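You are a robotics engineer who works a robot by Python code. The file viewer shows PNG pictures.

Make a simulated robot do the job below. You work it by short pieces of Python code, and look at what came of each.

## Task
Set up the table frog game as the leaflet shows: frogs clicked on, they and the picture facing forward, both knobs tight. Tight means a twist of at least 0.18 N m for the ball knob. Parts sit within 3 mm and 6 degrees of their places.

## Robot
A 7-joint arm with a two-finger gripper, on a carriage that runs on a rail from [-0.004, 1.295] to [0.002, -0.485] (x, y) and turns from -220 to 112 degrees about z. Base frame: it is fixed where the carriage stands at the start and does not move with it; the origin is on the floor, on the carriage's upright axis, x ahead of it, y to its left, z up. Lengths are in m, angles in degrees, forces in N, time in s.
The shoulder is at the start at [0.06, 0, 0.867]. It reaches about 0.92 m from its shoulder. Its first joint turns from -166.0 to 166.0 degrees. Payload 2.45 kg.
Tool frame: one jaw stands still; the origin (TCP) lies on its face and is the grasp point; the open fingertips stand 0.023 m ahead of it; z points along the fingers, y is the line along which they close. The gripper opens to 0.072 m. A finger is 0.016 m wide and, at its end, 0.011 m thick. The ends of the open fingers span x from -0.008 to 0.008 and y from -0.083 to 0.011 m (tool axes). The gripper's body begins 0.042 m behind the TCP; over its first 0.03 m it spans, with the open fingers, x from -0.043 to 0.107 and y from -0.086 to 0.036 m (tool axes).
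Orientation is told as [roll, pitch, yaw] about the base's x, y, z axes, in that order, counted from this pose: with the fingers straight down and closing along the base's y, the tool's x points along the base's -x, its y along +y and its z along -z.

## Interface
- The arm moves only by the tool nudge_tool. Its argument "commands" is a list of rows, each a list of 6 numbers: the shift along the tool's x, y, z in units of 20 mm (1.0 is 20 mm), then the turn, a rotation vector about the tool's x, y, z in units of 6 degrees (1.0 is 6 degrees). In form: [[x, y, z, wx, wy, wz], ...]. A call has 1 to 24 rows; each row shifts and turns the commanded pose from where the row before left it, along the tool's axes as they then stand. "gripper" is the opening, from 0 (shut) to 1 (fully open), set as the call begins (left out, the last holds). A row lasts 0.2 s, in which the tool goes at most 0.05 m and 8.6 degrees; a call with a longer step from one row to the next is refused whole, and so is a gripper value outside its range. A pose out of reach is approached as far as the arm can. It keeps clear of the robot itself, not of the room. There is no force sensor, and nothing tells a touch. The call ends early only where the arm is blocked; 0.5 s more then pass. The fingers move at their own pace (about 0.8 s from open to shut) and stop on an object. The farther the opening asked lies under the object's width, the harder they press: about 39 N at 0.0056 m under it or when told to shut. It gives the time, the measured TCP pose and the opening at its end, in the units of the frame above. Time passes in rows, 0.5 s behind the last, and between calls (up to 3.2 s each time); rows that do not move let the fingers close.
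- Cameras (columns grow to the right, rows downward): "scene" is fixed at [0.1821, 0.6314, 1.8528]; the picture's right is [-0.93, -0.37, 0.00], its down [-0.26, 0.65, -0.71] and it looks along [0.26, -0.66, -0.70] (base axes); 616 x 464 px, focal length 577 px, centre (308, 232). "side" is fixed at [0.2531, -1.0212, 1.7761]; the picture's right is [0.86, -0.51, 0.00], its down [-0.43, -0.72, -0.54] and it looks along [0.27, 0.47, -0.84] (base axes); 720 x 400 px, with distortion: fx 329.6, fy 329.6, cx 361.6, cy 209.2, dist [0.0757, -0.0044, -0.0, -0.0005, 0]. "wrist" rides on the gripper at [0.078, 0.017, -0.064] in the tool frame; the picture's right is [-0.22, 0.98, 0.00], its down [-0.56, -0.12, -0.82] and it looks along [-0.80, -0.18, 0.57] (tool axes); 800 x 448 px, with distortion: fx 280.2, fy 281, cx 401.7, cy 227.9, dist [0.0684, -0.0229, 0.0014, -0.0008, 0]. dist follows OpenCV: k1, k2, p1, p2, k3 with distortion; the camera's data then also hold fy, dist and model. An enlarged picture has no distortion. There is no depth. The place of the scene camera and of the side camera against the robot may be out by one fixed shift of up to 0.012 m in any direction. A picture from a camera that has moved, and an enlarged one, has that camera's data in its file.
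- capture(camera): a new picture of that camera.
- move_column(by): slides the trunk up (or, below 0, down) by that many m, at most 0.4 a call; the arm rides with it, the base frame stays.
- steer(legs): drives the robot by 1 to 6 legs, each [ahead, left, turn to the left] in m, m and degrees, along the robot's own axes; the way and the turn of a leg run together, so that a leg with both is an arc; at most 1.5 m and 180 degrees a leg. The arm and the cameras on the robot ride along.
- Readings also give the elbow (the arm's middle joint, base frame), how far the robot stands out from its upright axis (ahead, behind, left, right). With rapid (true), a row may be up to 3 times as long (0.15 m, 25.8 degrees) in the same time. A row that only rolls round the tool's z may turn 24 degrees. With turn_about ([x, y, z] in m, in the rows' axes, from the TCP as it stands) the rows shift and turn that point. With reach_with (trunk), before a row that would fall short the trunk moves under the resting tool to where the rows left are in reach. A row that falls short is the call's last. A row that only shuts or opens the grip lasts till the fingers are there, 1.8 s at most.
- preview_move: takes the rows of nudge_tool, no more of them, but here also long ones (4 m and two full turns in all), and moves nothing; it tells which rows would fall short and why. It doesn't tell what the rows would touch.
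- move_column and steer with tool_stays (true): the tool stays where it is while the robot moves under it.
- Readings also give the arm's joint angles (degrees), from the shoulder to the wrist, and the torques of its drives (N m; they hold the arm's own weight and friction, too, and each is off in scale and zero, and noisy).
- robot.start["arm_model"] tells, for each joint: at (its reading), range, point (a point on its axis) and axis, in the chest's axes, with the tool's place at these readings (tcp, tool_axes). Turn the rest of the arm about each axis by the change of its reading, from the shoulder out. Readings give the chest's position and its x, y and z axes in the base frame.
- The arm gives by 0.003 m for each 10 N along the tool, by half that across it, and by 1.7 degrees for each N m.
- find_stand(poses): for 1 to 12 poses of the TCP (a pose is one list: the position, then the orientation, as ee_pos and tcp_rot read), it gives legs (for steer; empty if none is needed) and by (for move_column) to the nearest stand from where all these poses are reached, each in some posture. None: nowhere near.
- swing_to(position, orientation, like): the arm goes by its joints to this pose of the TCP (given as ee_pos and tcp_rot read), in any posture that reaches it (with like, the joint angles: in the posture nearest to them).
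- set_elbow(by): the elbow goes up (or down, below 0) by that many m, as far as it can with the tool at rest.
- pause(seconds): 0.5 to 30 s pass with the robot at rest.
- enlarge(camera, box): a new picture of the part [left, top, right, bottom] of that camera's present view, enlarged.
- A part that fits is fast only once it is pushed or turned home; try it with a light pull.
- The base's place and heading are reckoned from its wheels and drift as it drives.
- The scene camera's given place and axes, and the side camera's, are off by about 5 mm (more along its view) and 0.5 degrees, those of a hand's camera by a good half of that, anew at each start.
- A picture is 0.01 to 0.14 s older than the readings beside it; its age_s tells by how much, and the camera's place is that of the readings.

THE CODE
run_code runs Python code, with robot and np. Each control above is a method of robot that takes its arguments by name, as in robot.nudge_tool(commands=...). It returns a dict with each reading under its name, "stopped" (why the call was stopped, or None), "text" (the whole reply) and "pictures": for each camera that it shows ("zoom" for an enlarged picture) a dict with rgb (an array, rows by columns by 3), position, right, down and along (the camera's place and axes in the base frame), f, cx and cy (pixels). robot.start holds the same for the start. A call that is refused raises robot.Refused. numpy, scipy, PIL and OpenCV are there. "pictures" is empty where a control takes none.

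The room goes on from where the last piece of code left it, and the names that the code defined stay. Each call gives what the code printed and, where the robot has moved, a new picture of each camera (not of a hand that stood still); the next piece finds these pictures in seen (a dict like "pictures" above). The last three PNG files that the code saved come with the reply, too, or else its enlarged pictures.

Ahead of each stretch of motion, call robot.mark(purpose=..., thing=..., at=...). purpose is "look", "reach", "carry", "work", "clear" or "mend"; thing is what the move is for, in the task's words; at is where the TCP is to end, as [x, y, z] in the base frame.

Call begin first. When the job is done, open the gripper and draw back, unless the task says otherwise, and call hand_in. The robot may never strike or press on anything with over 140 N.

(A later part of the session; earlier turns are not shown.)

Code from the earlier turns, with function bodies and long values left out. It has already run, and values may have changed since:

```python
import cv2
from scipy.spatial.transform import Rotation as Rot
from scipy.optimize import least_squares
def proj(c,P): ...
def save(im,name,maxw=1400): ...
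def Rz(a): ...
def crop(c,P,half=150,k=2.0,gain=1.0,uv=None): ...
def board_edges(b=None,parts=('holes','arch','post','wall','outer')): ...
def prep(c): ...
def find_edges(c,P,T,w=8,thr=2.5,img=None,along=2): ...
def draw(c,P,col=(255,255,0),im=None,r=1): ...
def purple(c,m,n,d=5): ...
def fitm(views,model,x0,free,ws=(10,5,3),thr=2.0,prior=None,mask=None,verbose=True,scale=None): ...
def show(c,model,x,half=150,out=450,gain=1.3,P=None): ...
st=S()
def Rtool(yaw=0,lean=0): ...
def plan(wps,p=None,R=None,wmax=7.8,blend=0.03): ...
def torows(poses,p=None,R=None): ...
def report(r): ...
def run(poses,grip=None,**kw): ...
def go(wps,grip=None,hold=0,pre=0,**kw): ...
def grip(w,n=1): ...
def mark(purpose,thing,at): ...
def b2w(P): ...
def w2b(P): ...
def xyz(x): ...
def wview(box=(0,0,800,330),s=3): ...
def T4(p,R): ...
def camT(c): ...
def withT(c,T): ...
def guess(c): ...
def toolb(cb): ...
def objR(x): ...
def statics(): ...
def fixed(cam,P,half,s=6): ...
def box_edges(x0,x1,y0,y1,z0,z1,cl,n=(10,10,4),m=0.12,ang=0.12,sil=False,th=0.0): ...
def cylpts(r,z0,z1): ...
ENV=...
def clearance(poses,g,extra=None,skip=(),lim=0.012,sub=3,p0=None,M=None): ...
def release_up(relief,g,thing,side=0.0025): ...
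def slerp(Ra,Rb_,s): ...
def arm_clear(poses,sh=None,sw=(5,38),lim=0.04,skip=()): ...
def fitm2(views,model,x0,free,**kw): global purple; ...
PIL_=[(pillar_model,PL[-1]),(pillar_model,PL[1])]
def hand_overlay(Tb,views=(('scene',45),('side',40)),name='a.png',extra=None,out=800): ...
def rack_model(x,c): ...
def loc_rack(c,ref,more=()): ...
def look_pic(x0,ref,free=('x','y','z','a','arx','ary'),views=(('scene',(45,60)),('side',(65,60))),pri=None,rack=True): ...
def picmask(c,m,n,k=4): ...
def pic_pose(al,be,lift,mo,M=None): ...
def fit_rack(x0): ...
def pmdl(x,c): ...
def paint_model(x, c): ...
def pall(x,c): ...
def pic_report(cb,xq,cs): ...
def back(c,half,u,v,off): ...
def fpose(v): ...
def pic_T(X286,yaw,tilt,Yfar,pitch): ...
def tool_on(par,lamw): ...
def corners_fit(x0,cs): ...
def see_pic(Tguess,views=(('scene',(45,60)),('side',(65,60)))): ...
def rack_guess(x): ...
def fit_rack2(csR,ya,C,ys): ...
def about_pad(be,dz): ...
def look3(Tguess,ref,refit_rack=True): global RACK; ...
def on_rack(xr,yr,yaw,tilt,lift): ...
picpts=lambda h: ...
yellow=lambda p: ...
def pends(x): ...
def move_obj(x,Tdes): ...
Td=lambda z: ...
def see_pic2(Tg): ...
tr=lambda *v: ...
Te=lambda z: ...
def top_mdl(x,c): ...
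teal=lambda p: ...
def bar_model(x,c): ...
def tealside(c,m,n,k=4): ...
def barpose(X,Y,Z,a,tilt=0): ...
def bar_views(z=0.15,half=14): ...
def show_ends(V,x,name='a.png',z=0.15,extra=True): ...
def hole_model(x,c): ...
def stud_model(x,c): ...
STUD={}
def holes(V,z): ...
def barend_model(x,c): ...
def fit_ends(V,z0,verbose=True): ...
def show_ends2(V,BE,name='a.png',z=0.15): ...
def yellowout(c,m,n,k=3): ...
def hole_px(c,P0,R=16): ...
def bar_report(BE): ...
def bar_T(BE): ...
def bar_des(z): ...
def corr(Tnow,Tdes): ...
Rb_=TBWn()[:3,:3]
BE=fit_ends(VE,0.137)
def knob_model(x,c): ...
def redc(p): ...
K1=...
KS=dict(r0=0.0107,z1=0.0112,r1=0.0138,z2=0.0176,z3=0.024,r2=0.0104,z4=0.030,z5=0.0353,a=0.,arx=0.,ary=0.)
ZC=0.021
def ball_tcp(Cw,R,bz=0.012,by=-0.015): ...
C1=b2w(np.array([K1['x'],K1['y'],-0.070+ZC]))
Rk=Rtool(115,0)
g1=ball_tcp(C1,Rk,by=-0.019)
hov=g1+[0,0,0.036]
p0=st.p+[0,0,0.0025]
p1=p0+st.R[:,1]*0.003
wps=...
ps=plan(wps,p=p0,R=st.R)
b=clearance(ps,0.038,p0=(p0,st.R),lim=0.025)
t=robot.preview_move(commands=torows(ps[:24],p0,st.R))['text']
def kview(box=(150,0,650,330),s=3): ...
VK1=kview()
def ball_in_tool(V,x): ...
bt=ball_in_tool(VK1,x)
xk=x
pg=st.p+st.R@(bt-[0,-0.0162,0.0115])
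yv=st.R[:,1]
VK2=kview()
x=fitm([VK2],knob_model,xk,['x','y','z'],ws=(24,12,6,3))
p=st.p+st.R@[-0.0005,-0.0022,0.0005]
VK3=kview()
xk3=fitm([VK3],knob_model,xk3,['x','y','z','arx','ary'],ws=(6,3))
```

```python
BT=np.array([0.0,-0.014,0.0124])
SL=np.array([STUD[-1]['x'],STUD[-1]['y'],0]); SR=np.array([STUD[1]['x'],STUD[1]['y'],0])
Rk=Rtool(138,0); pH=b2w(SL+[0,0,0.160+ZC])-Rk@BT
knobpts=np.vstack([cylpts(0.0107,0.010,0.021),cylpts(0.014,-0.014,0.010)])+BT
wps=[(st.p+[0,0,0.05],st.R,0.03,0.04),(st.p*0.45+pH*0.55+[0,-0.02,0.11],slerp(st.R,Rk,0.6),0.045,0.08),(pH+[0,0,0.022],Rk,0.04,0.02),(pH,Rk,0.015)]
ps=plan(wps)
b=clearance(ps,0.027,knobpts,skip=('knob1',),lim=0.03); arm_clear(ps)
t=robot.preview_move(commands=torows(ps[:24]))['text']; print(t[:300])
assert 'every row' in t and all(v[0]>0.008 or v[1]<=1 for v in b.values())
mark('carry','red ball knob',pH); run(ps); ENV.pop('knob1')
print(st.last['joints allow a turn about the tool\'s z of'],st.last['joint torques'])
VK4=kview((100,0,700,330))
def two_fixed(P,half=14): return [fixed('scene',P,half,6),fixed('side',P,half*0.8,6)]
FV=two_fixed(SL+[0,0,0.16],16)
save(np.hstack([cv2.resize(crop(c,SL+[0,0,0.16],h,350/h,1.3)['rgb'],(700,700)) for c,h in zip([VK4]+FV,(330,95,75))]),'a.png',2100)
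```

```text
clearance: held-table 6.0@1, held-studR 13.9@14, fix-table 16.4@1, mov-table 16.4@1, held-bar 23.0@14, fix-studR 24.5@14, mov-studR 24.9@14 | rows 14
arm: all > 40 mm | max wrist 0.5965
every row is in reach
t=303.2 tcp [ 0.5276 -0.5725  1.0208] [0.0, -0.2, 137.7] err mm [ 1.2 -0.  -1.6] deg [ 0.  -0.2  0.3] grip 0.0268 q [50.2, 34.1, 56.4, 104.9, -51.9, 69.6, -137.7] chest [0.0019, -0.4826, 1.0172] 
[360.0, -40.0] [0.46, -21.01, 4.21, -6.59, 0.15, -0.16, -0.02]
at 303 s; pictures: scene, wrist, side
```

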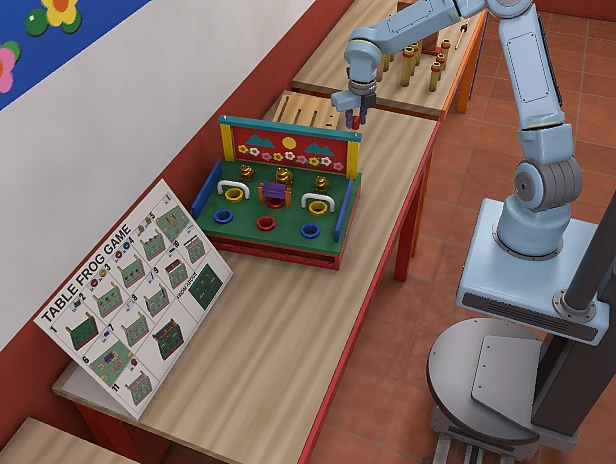

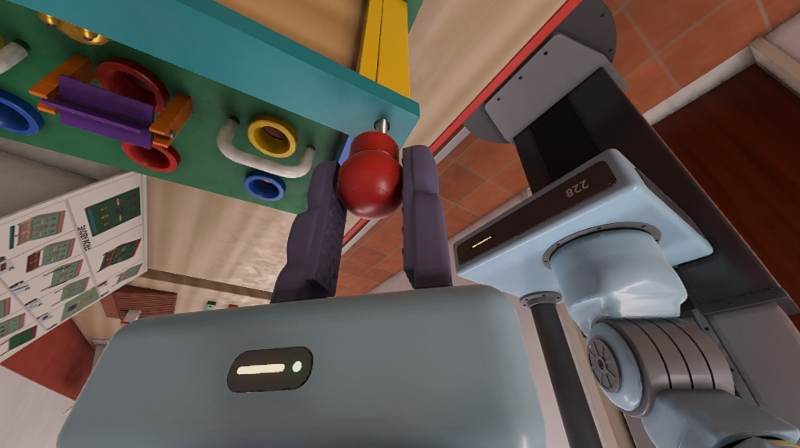

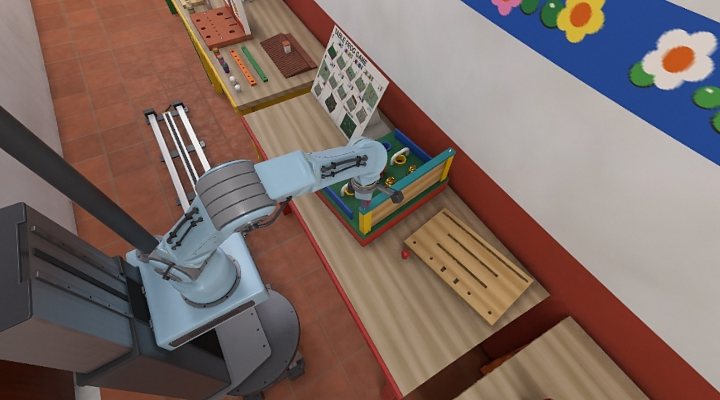

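```python
print([type(e) for e in PIL_], PIL_[0] if not callable(PIL_[0]) else '')
BARF={s:dict(BE[s]) for s in (-1,1)}
save(np.hstack([cv2.resize(crop(c,SL+[0,0,0.16],h,350/h,1.3)['rgb'],(600,600)) for c,h in zip([VK4]+FV,(330,95,75))]),'a.png',1800)
```

```text
[<class 'tuple'>, <class 'tuple'>] (<function pillar_model at 0x7f7fcf7f1260>, {'s': -1, 'xi': 0.1623198628002399, 'xg': 0.17136542816246667, 'xo': 0.1898667216783469, 'yc': -0.15480118772831936, 'hw': 0.012672551138845531, 'gw': 0.0048337423937408865, 'H': 0.12460353801443147})
at 303 s; pictures: a.png
```

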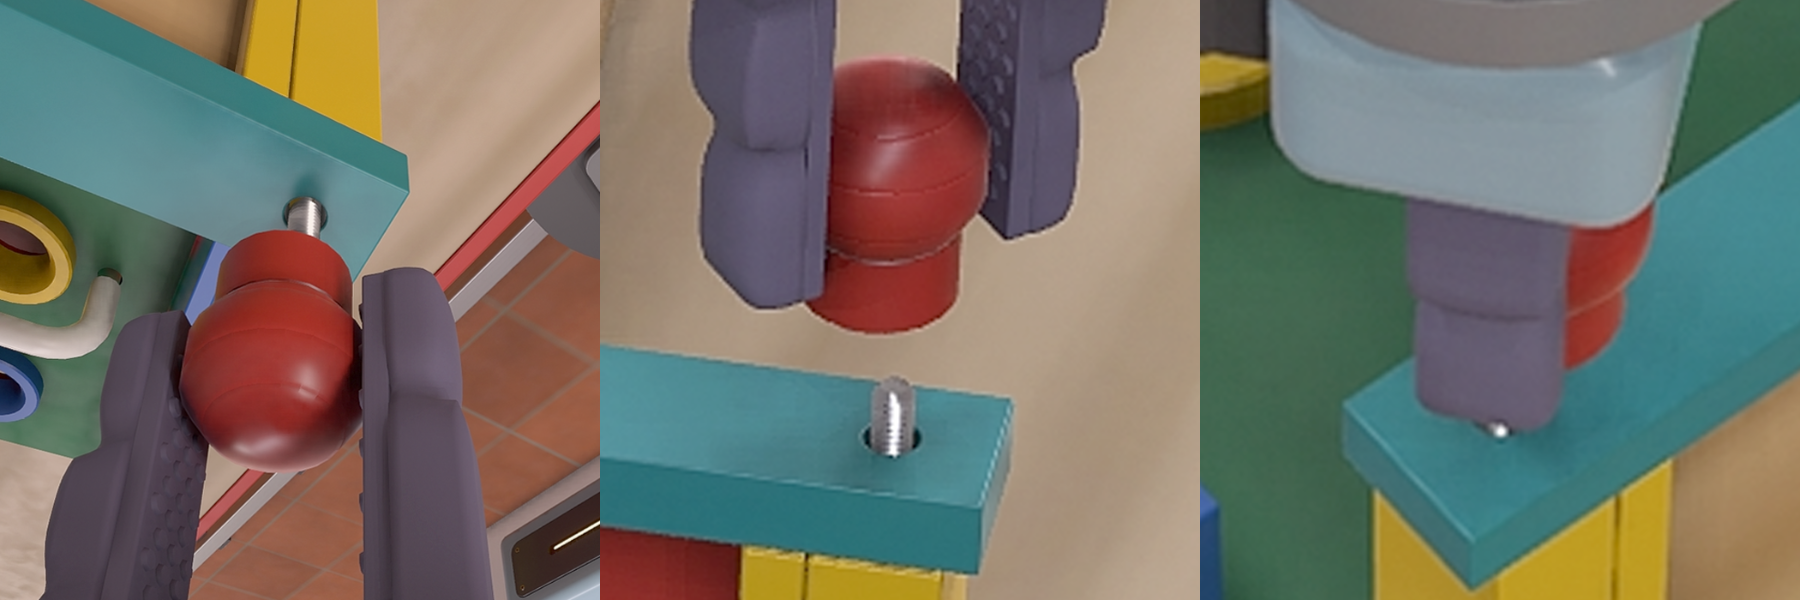

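```python
corr_cmd=corr
def corr(c,d):
    T=camT(c); return withT(c,T4(T[:3,3]+d[:3],Rot.from_rotvec(d[3:]).as_matrix()@T[:3,:3]))
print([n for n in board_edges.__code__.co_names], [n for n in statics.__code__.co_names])
def barfull_model(x,c):
    cl=c['position']-xyz(x)
    P,T,V=box_edges(-0.195,0.195,-x['w']/2,x['w']/2,-0.012,0,cl,(130,16,6),m=0.02,ang=0.12)
    return P+xyz(x),T,V
BARX=dict(x=-0.00016,y=-0.1549,z=0.1368,w=0.0258)
def loc_bar(V,ws=(14,8,4,2.5),verbose=True,hide=None):
    """correct a hand view on the bar, pillars and rings; translation mainly"""
    prep(V); d=np.zeros(6)
    for w in ws:
        cc=corr(V,d); Ps=[];ms=[];ns=[]
        for model,x,mk in [(barfull_model,BARX,tealside)]:
            o=model(x,cc); ok,m,n=find_edges(cc,o[0],o[1],w,2.0); ok&=o[2]&~purple(cc,m,n)&mk(cc,m,n)&~nearred(cc,m,n)
            Ps.append(o[0][ok]);ms.append(m[ok]);ns.append(n[ok])
        P=np.vstack(Ps);m=np.vstack(ms);n=np.vstack(ns); fs=max(0.3,w/6)
        f=lambda v:((proj(corr(V,v),P)-m)*n).sum(1)
        def g(v):
            r=f(v); r=fs*np.sign(r)*np.sqrt(np.log1p((r/fs)**2)); return np.r_[r,v[:3]/0.01,v[3:]/0.002]
        r=least_squares(g,d,x_scale=1e-3); d=r.x; res=f(d)
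    if verbose: print('loc_bar d',(d[:3]*1000).round(2),np.degrees(d[3:]).round(2),len(P),'med %.2f'%np.median(np.abs(res)))
    return corr(V,d)
def nearred(c,m,n,k=4):
    im=c['rgb']; H,W=im.shape[:2]; r=np.zeros(len(m),bool)
    for sg in (-1,1):
        q=np.clip((m+sg*k*n).astype(int),0,[W-1,H-1]); r|=redc(im[q[:,1],q[:,0]].astype(float))
    return r
VK4b=loc_bar(VK4,ws=(30,16,8,4,2.5))
x0=dict(KS,x=SL[0],y=SL[1],z=0.159)
xw_=fitm([VK4b],knob_model,x0,['x','y','z'],ws=(24,12,6,3),mask=nearred)
xf_=fitm(FV,knob_model,xw_,['x','y','z'],ws=(8,5,3),mask=nearred)
xa_=fitm([VK4b]+FV,knob_model,xf_,['x','y','z','arx','ary'],ws=(8,5,3),mask=nearred)
print(SL*1000, 'ball in tool',(ball_in_tool(VK4b,xa_)*1000).round(1))
ims=[]
for c,h in zip([VK4b]+FV,(330,95,75)):
    cc=crop(c,SL+[0,0,0.16],h,300/h,1.3); o=knob_model(xa_,cc); cc['rgb']=draw(cc,o[0][o[2]],(0,255,255)); o=barfull_model(BARX,cc); cc['rgb']=draw(cc,o[0][o[2]],(255,0,255)); cc['rgb']=draw(cc,stud_model(dict(STUD[-1],z0=0.137,z1=0.146),cc)[0],(255,255,0)); ims.append(cv2.resize(cc['rgb'],(600,600)))
save(np.hstack(ims),'a.png',1800)
```

```text
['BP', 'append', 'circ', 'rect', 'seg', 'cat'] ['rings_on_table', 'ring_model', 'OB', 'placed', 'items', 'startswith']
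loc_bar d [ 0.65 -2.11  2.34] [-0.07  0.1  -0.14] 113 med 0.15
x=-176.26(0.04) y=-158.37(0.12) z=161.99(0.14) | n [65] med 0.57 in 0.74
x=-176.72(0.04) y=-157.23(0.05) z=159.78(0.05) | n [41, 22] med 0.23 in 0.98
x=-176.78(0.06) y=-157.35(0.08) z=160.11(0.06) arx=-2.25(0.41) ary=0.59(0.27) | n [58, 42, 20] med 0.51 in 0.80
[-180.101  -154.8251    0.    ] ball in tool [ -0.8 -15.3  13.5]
at 303 s; pictures: a.png
```

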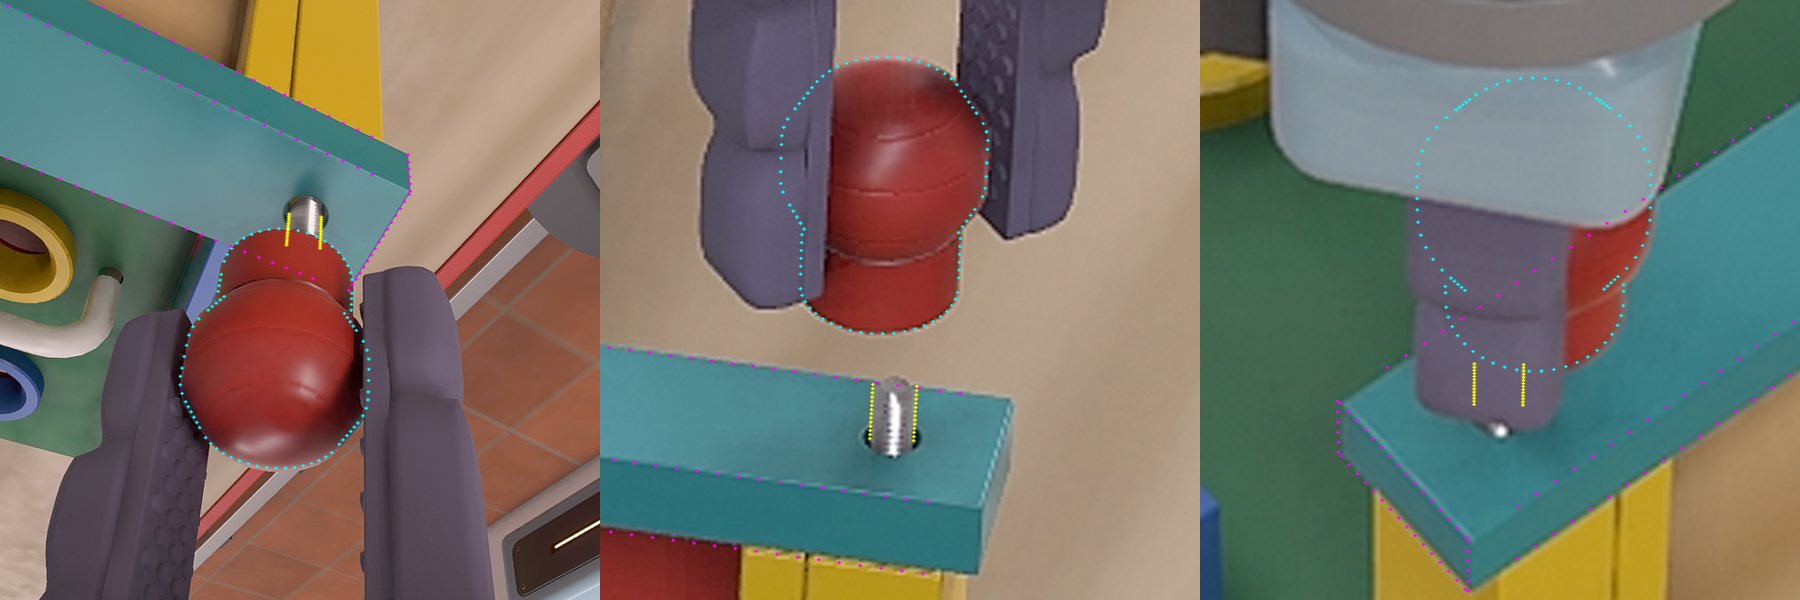

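```python
KS=dict(r0=0.0109,z1=0.0114,r1=0.0140,z2=0.0179,z3=0.0244,r2=0.0106,z4=0.0305,z5=0.0358,a=0.,arx=0.,ary=0.); ZC=0.0212
def knob_pic(views,x,S,name='a.png',z=None,hs=(330,95,75)):
    ims=[]; s=-1 if S[0]<0 else 1
    for c,h in zip(views,hs):
        cc=crop(c,S+[0,0,x['z']+0.004 if z is None else z],h,300/h,1.3); o=knob_model(x,cc); cc['rgb']=draw(cc,o[0][o[2]],(0,255,255)); o=barfull_model(BARX,cc); cc['rgb']=draw(cc,o[0][o[2]],(255,0,255)); cc['rgb']=draw(cc,stud_model(dict(STUD[s],z0=0.137,z1=0.146),cc)[0],(255,255,0)); ims.append(cv2.resize(cc['rgb'],(600,600)))
    save(np.hstack(ims),name,1800)
def see_knob(S,z,dcam=None,tilt=True,fixedv=(0,1)):
    V=kview((100,0,700,330))
    if dcam is not None: V=corr(V,dcam)
    Vb=loc_bar(V,ws=(20,10,5,2.5)); F=two_fixed(S+[0,0,z+0.005],16); Fu=[F[i] for i in fixedv]
    x=fitm([Vb],knob_model,dict(KS,x=S[0],y=S[1],z=z),['x','y','z'],ws=(24,12,6,3),mask=nearred)
    if Fu: fitm(Fu,knob_model,x,['x','y','z'] if len(Fu)>1 else ['x','z'],ws=(6,4,3),mask=nearred)
    x=fitm([Vb]+Fu,knob_model,x,['x','y','z']+(['arx','ary'] if tilt else []),ws=(6,4,3),mask=nearred)
    print('knob-stud',((xyz(x)-S)*1000).round(2),'ball in tool',(ball_in_tool(Vb,x)*1000).round(1),'tool(meas)->cam',((toolb(Vb)[:3,3]-w2b(V['meas'][0]))*1000).round(1))
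    knob_pic([Vb]+F,x,S); return x,Vb,F
p=st.p+Rb_@[-0.0034,0.0024,-0.0115]
mark('carry','red ball knob',p)
go([(st.p+Rb_@[-0.0034,0.0024,-0.006],st.R,0.006,0.002),(p,st.R,0.005)])
DC=np.r_[0.00065,-0.0021,0.0023,0,0,0]
xk5,VK5,F5=see_knob(SL,0.148,DC)
```

```text
t=304.3 tcp [ 0.5251 -0.5704  1.0103] [0.0, -0.2, 137.7] err mm [ 2.5  0.2 -0.6] deg [ 0.  -0.2  0.3] grip 0.0268 q [50.0, 34.4, 56.0, 106.7, -52.0, 67.4, -135.8] chest [0.0017, -0.4825, 1.0172] 
loc_bar d [ 0.82  0.75 -1.26] [-0.07  0.04 -0.03] 105 med 0.12
x=-180.47(0.05) y=-153.58(0.15) z=149.51(0.17) | n [65] med 0.64 in 0.77
x=-180.27(0.06) y=-153.86(0.08) z=149.34(0.08) | n [41, 21] med 0.32 in 0.79
x=-180.50(0.06) y=-153.56(0.09) z=149.55(0.07) arx=0.42(0.37) ary=0.25(0.21) | n [64, 41, 21] med 0.56 in 0.83
knob-stud [ -0.4    1.26 149.55] ball in tool [ -0.4 -14.8  13.1] tool(meas)->cam [ 0.2 -1.9  2.6]
at 304 s; pictures: scene, wrist, side, a.png
```

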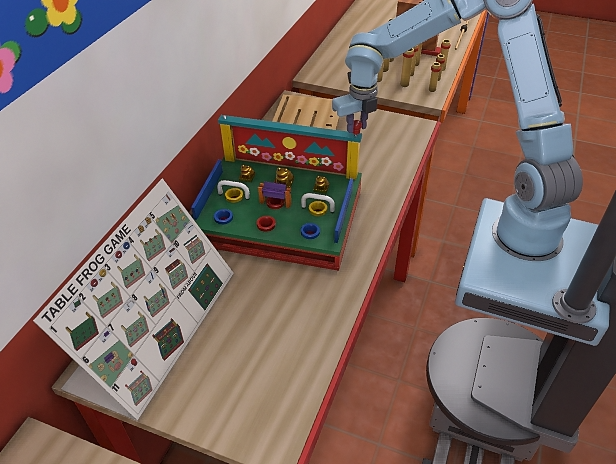

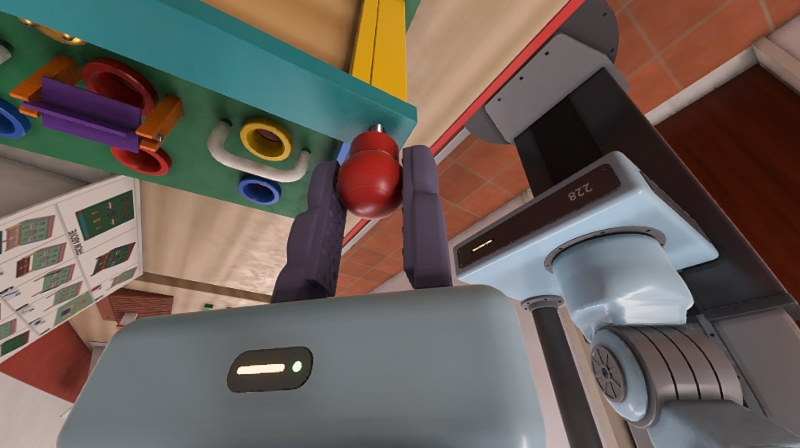

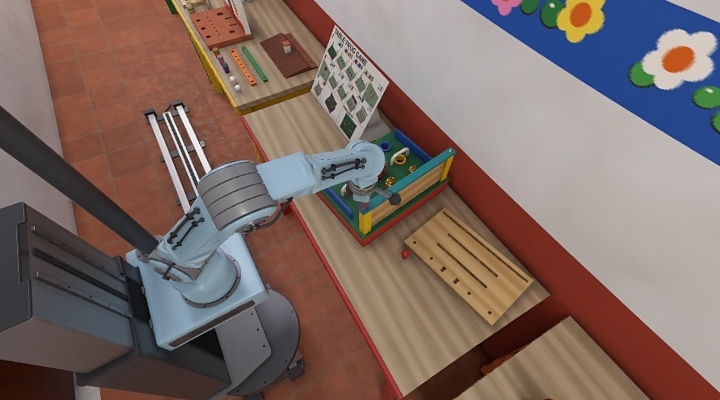

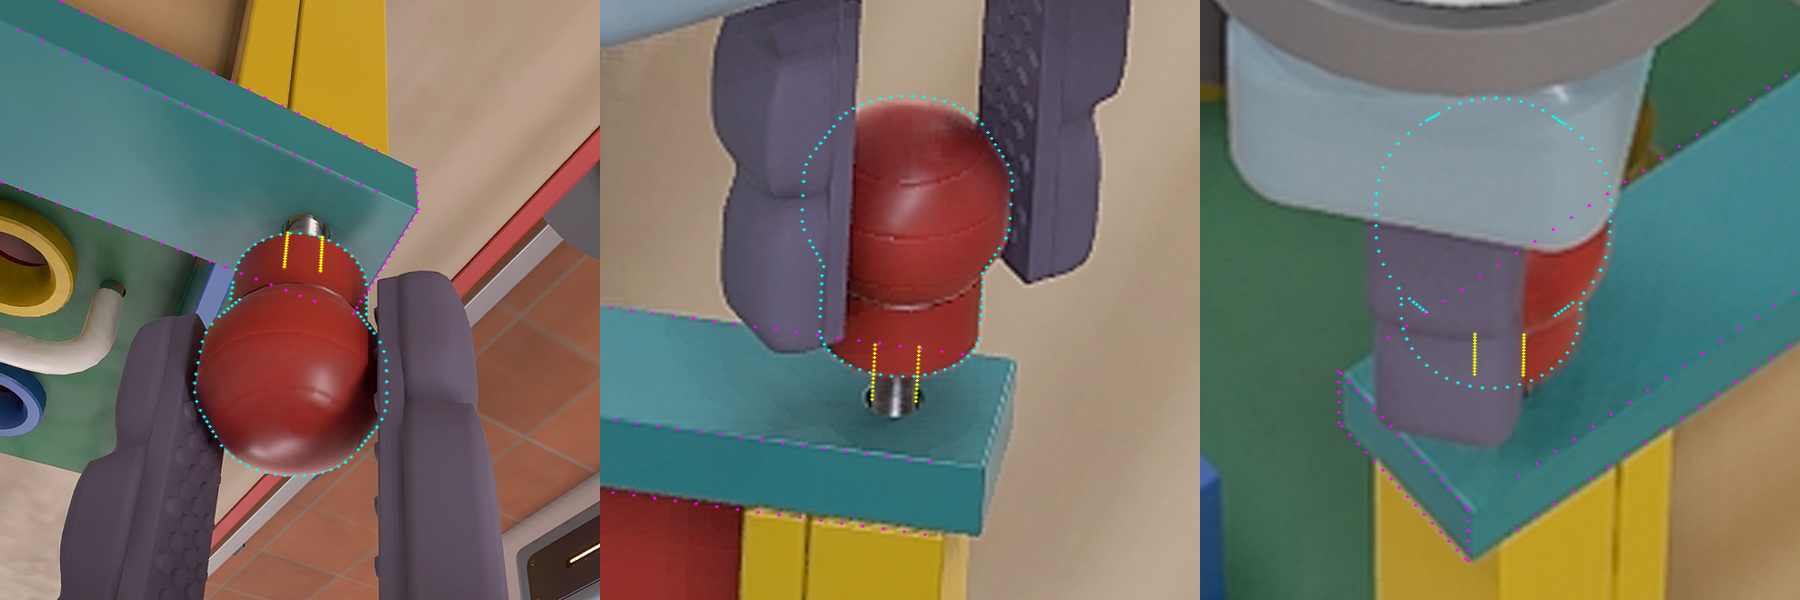

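```python
p1=st.p+Rb_@[0.0003,-0.0008,-0.001]
mark('carry','red ball knob',p1+[0,0,-0.0055])
run([(p1,st.R),(p1+[0,0,-0.002],st.R),(p1+[0,0,-0.004],st.R),(p1+[0,0,-0.0055],st.R)]); print(st.last['joint torques'])
DC=np.r_[0.0014,-0.0014,0.001,0,0,0]
xk6,VK6,F6=see_knob(SL,0.144,DC)
```

```text
t=305.4 tcp [ 0.5245 -0.5719  1.0027] [-0.1, -0.2, 137.7] err mm [ 1.4 -0.5 -1.7] deg [ 0.1 -0.2  0.3] grip 0.0268 q [49.7, 35.1, 55.4, 107.1, -52.4, 66.3, -135.0] chest [0.0018, -0.4826, 1.0171] 
[0.52, -21.05, 4.53, -7.36, -0.03, -0.15, 0.0]
loc_bar d [ 0.33 -1.11  0.99] [-0.07  0.03 -0.05] 97 med 0.14
x=-180.09(0.04) y=-154.82(0.13) z=141.64(0.16) | n [63] med 0.54 in 0.75
x=-179.94(0.05) y=-154.92(0.06) z=141.14(0.07) | n [41, 19] med 0.27 in 0.82
x=-180.21(0.07) y=-154.56(0.10) z=141.35(0.08) arx=0.71(0.42) ary=0.40(0.23) | n [66, 41, 20] med 0.62 in 0.79
knob-stud [ -0.11   0.26 141.35] ball in tool [ -0.6 -14.9  13.7] tool(meas)->cam [ 1.5 -1.8  2.5]
at 305 s; pictures: scene, wrist, side, a.png
```

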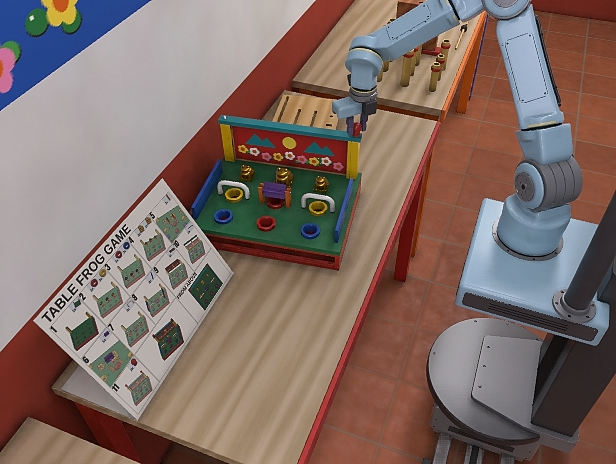

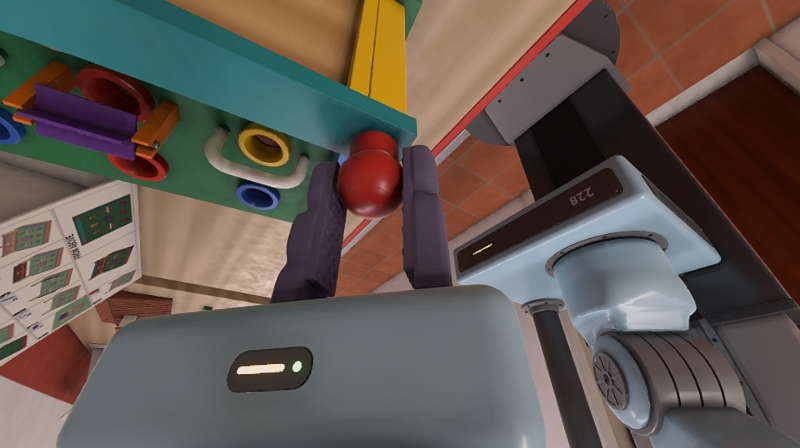

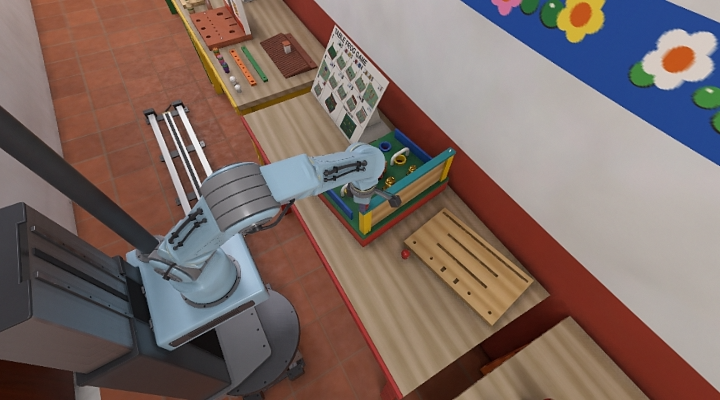

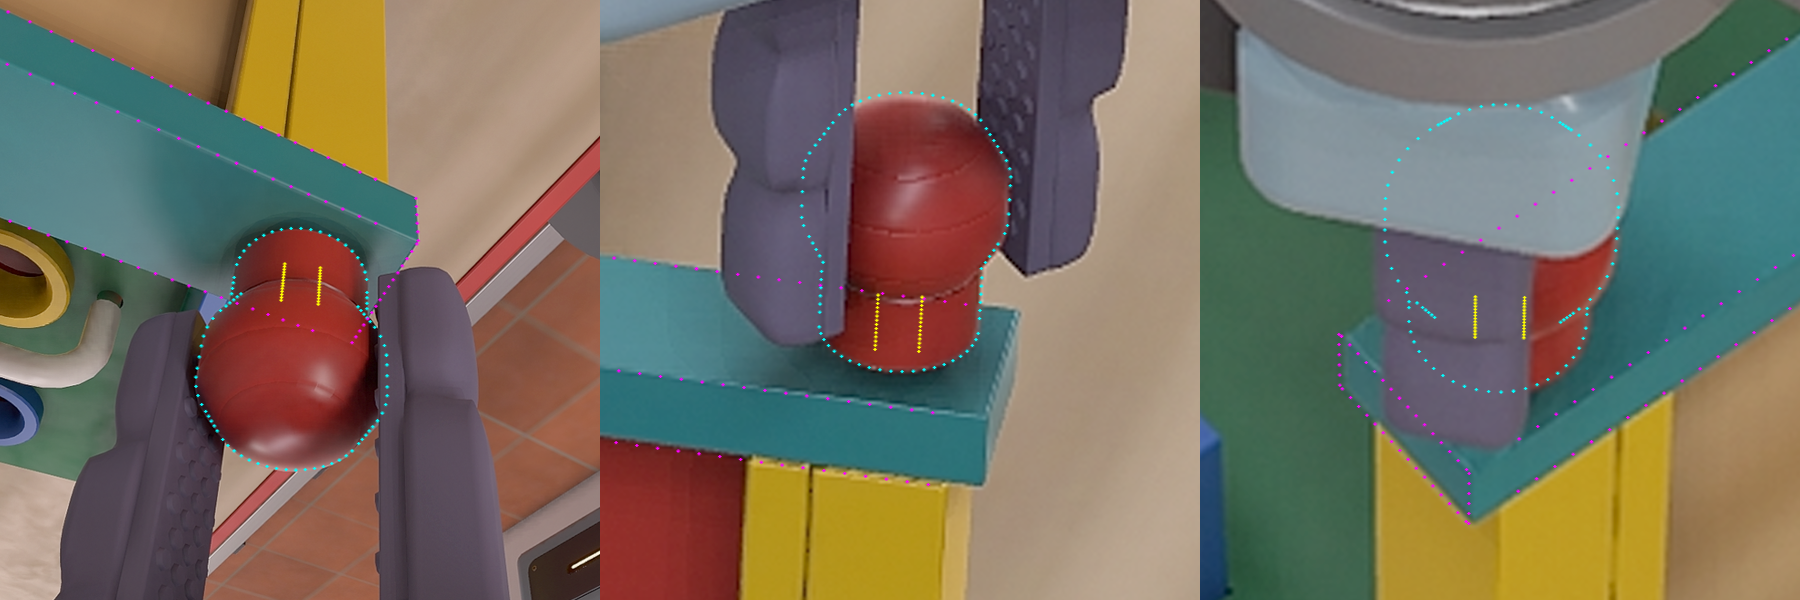

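```python
p1=st.p.copy()
run([(p1+[0,0,-0.002],st.R),(p1+[0,0,-0.004],st.R)]); print(st.last['joint torques'])
xk7,VK7,F7=see_knob(SL,0.139,DC)
```

```text
t=306.0 tcp [ 0.5245 -0.5719  1.0026] [-0.1, -0.1, 137.6] err mm [ 1.4 -0.5  2.2] deg [ 0.1 -0.1  0.4] grip 0.0268 q [49.7, 35.1, 55.4, 107.1, -52.4, 66.2, -134.9] chest [0.0014, -0.4826, 1.0173] 
[-0.75, -17.33, 2.87, -4.48, 0.0, -0.24, 0.09]
loc_bar d [ 0.32 -1.04  0.95] [-0.08  0.04 -0.05] 97 med 0.17
x=-180.12(0.04) y=-154.76(0.12) z=141.54(0.15) | n [63] med 0.54 in 0.81
x=-179.94(0.06) y=-154.90(0.07) z=141.12(0.07) | n [42, 20] med 0.29 in 0.82
x=-180.18(0.07) y=-154.52(0.11) z=141.32(0.09) arx=0.91(0.44) ary=0.27(0.24) | n [69, 41, 19] med 0.65 in 0.80
knob-stud [ -0.08   0.3  141.32] ball in tool [ -0.5 -14.8  13.7] tool(meas)->cam [ 1.4 -1.7  2.6]
at 306 s; pictures: scene, wrist, side, a.png
```

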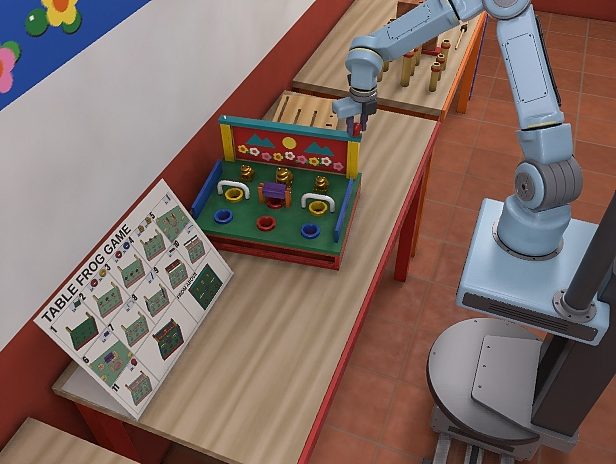

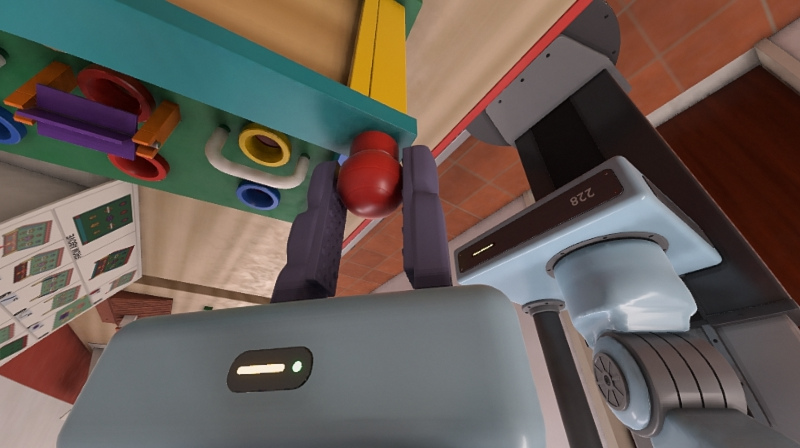

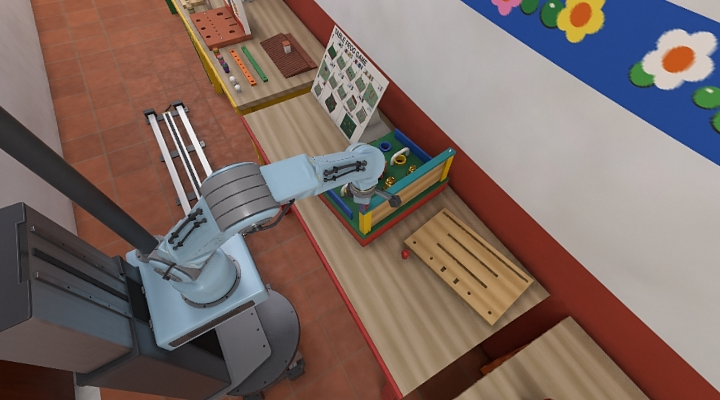

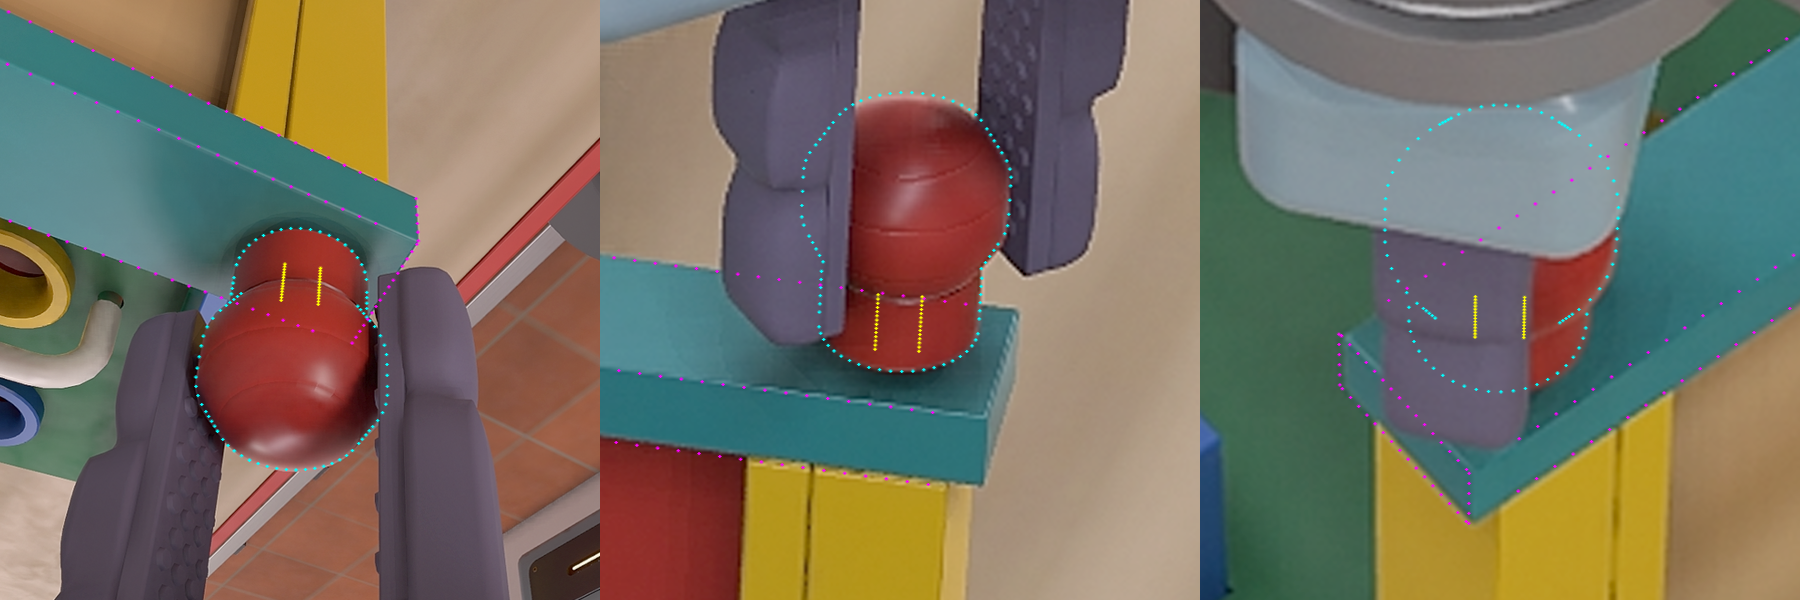

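```python
for rows,kw in (([[0,0,0,0,0,3.0]]*20,dict(turn_about=[0,-0.014,0.013])),([[0,0,0.002,0,0,3.0]]*20,dict(turn_about=[0,-0.014,0.013])),([[0,0,0,0,0,3.0]]*20,{})):
    try: print(robot.preview_move(commands=rows,**kw)['text'][:600])
    except Exception as e: print('ERR',e)
tq=[robot.capture(camera='wrist') for _ in range(6)]
print([t.get('joint torques') for t in tq]); print(tq[0]['text'][:300])
save(np.zeros((10,10,3),np.uint8),'a.png')
```

```text
every row is in reach
every row is in reach
every row is in reach
[None, None, None, None, None, None]
taken
at 306 s; pictures: scene, wrist, side, a.png
```

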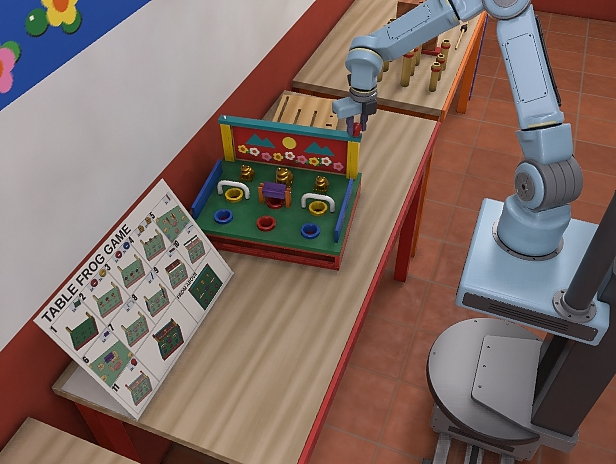

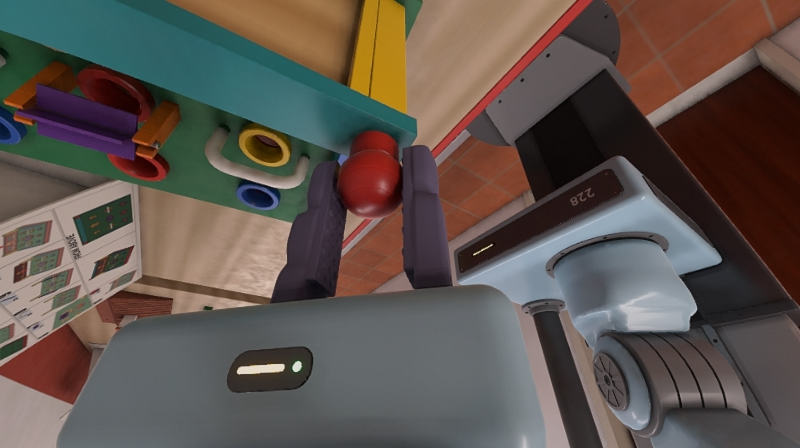

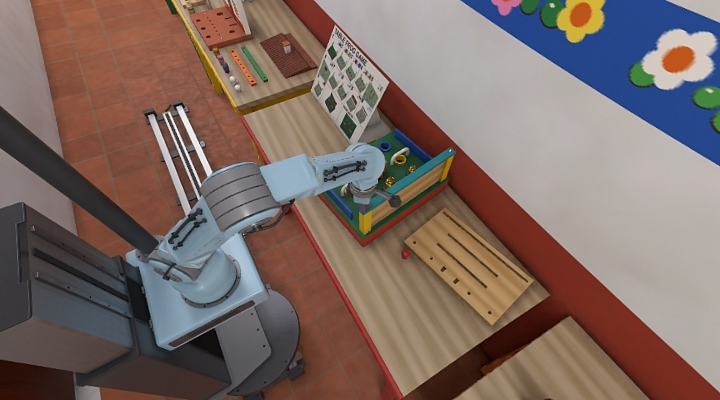

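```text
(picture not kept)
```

```python
def spin(deg,step=16,ax=(-0.0003,-0.0142),dz=0.0,g=None,pre=0,shift=(0,0),rapid=False):
    """roll about a line parallel to tool z through ax; + is clockwise from above"""
    n=max(1,int(np.ceil(abs(deg)/step+(1 if abs(deg)>2*step else 0)))); w=np.ones(n)
    if n>3: w[0]=w[-1]=0.5
    w/=w.sum(); a=np.array([ax[0],ax[1],0.013]); rows=[[0,0,0,0,0,0]]*pre
    rows=rows+[[0,0,float(dz*k/0.02),0,0,float(deg*k/6)] for k in w]
    kw=dict(commands=rows,turn_about=[float(v) for v in a])
    if g is not None: kw['gripper']=float(g/0.072)
    if rapid: kw['rapid']=True
    r=robot.nudge_tool(**kw)
    C=st.p+st.R@a+st.R[:,2]*dz; st.R=st.R@Rz(deg); st.p=C-st.R@a; report(r); print('   tq',r['joint torques'],'allow',r.get("joints allow a turn about the tool's z of"))
    if r['stopped'] or 'short' in r['text']: print(r['text']); raise RuntimeError('move ended early')
    return r
def board_check():
    out=[]
    for s in (-1,1):
        F=[fixed('scene',[s*0.18,-0.155,0.05],(14,26),6),fixed('side',[s*0.18,-0.155,0.05],(14,16),6)]
        out.append(F)
    return out
mark('work','red ball knob',st.p)
try: spin(120,12)
except robot.Refused as e: print('refused',e)
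xk8,VK8,F8=see_knob(SL,0.141,DC,fixedv=(0,))
```

```text
refused row 2 steps farther than a row can; nothing moved
loc_bar d [ 0.32 -1.05  0.95] [-0.08  0.04 -0.05] 97 med 0.16
x=-180.11(0.04) y=-154.78(0.13) z=141.56(0.16) | n [64] med 0.55 in 0.78
x=-179.99(0.08) z=141.22(0.09) | n [41] med 0.36 in 0.76
x=-180.19(0.06) y=-154.49(0.09) z=141.31(0.07) arx=0.94(0.39) ary=0.26(0.20) | n [68, 41] med 0.55 in 0.75
knob-stud [ -0.09   0.34 141.31] ball in tool [ -0.5 -14.8  13.7] tool(meas)->cam [ 1.4 -1.7  2.6]
at 306 s; pictures: scene, wrist, side, a.png
```

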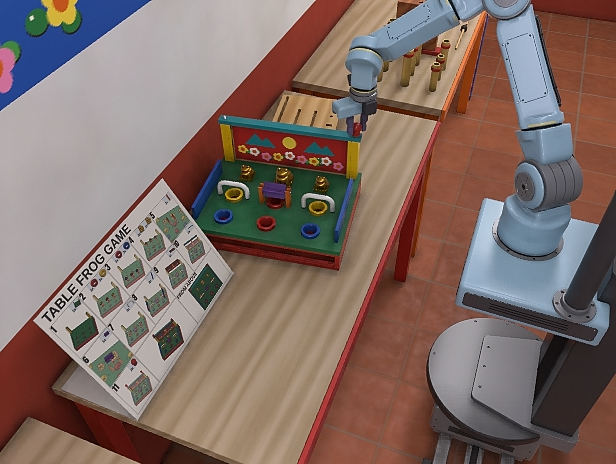

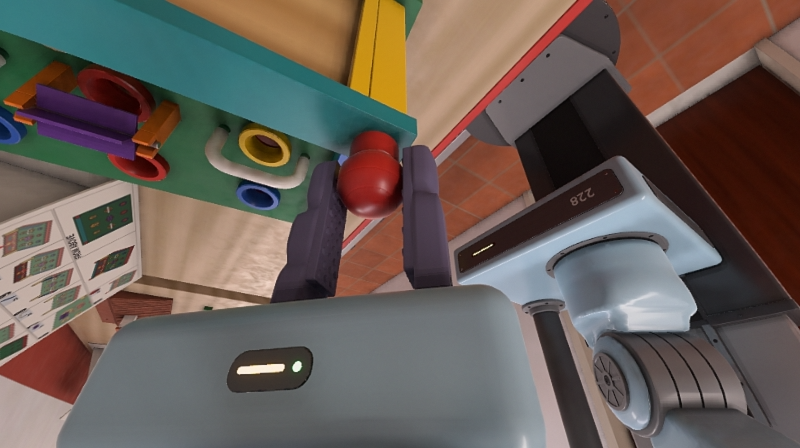

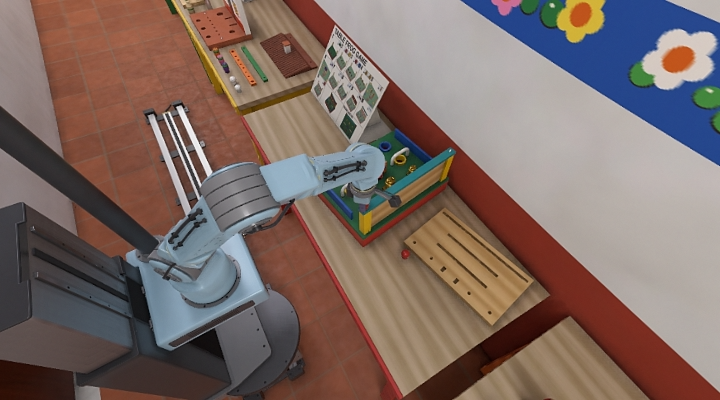

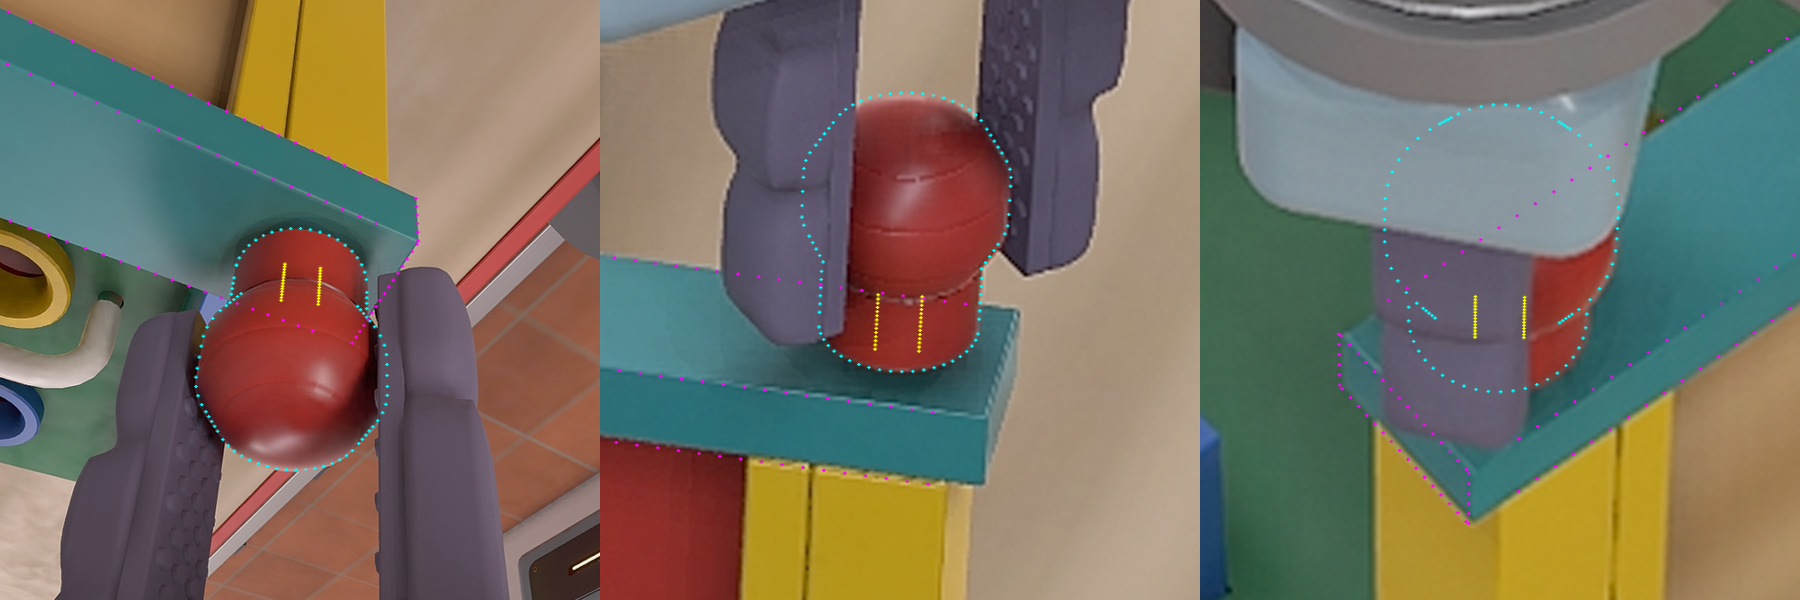

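```python
spin(120,8.5)
xk8,VK8,F8=see_knob(SL,0.141,DC,fixedv=(0,))
```

```text
t=309.5 tcp [ 0.5318 -0.5486  1.0021] [-0.2, -0.1, 18.4] err mm [ 4.1 -1.4  1.7] deg [ 0.2 -0.1 -0.4] grip 0.0268 q [30.9, 27.6, 30.9, 106.8, -33.8, 58.7, -25.4] chest [0.0019, -0.4827, 1.0172] 
   tq [-0.97, -17.96, 1.64, -3.41, 0.59, 0.98, 0.1] allow [330.0, -170.0]
loc_bar d [-5.67  2.61  4.43] [0.01 0.04 0.09] 49 med 0.11
x=-183.56(0.18) y=-153.14(0.06) z=145.80(0.25) | n [55] med 0.52 in 0.75
x=-180.19(0.08) z=141.44(0.20) | n [40] med 0.46 in 1.00
x=-184.08(0.10) y=-153.10(0.03) z=146.82(0.15) arx=-1.03(0.11) ary=-1.59(0.18) | n [52, 2] med 0.29 in 0.89
knob-stud [ -3.98   1.72 146.82] ball in tool [  0.8 -14.1  11. ] tool(meas)->cam [-4.3  2.2  5.9]
at 310 s; pictures: scene, wrist, side, a.png
```

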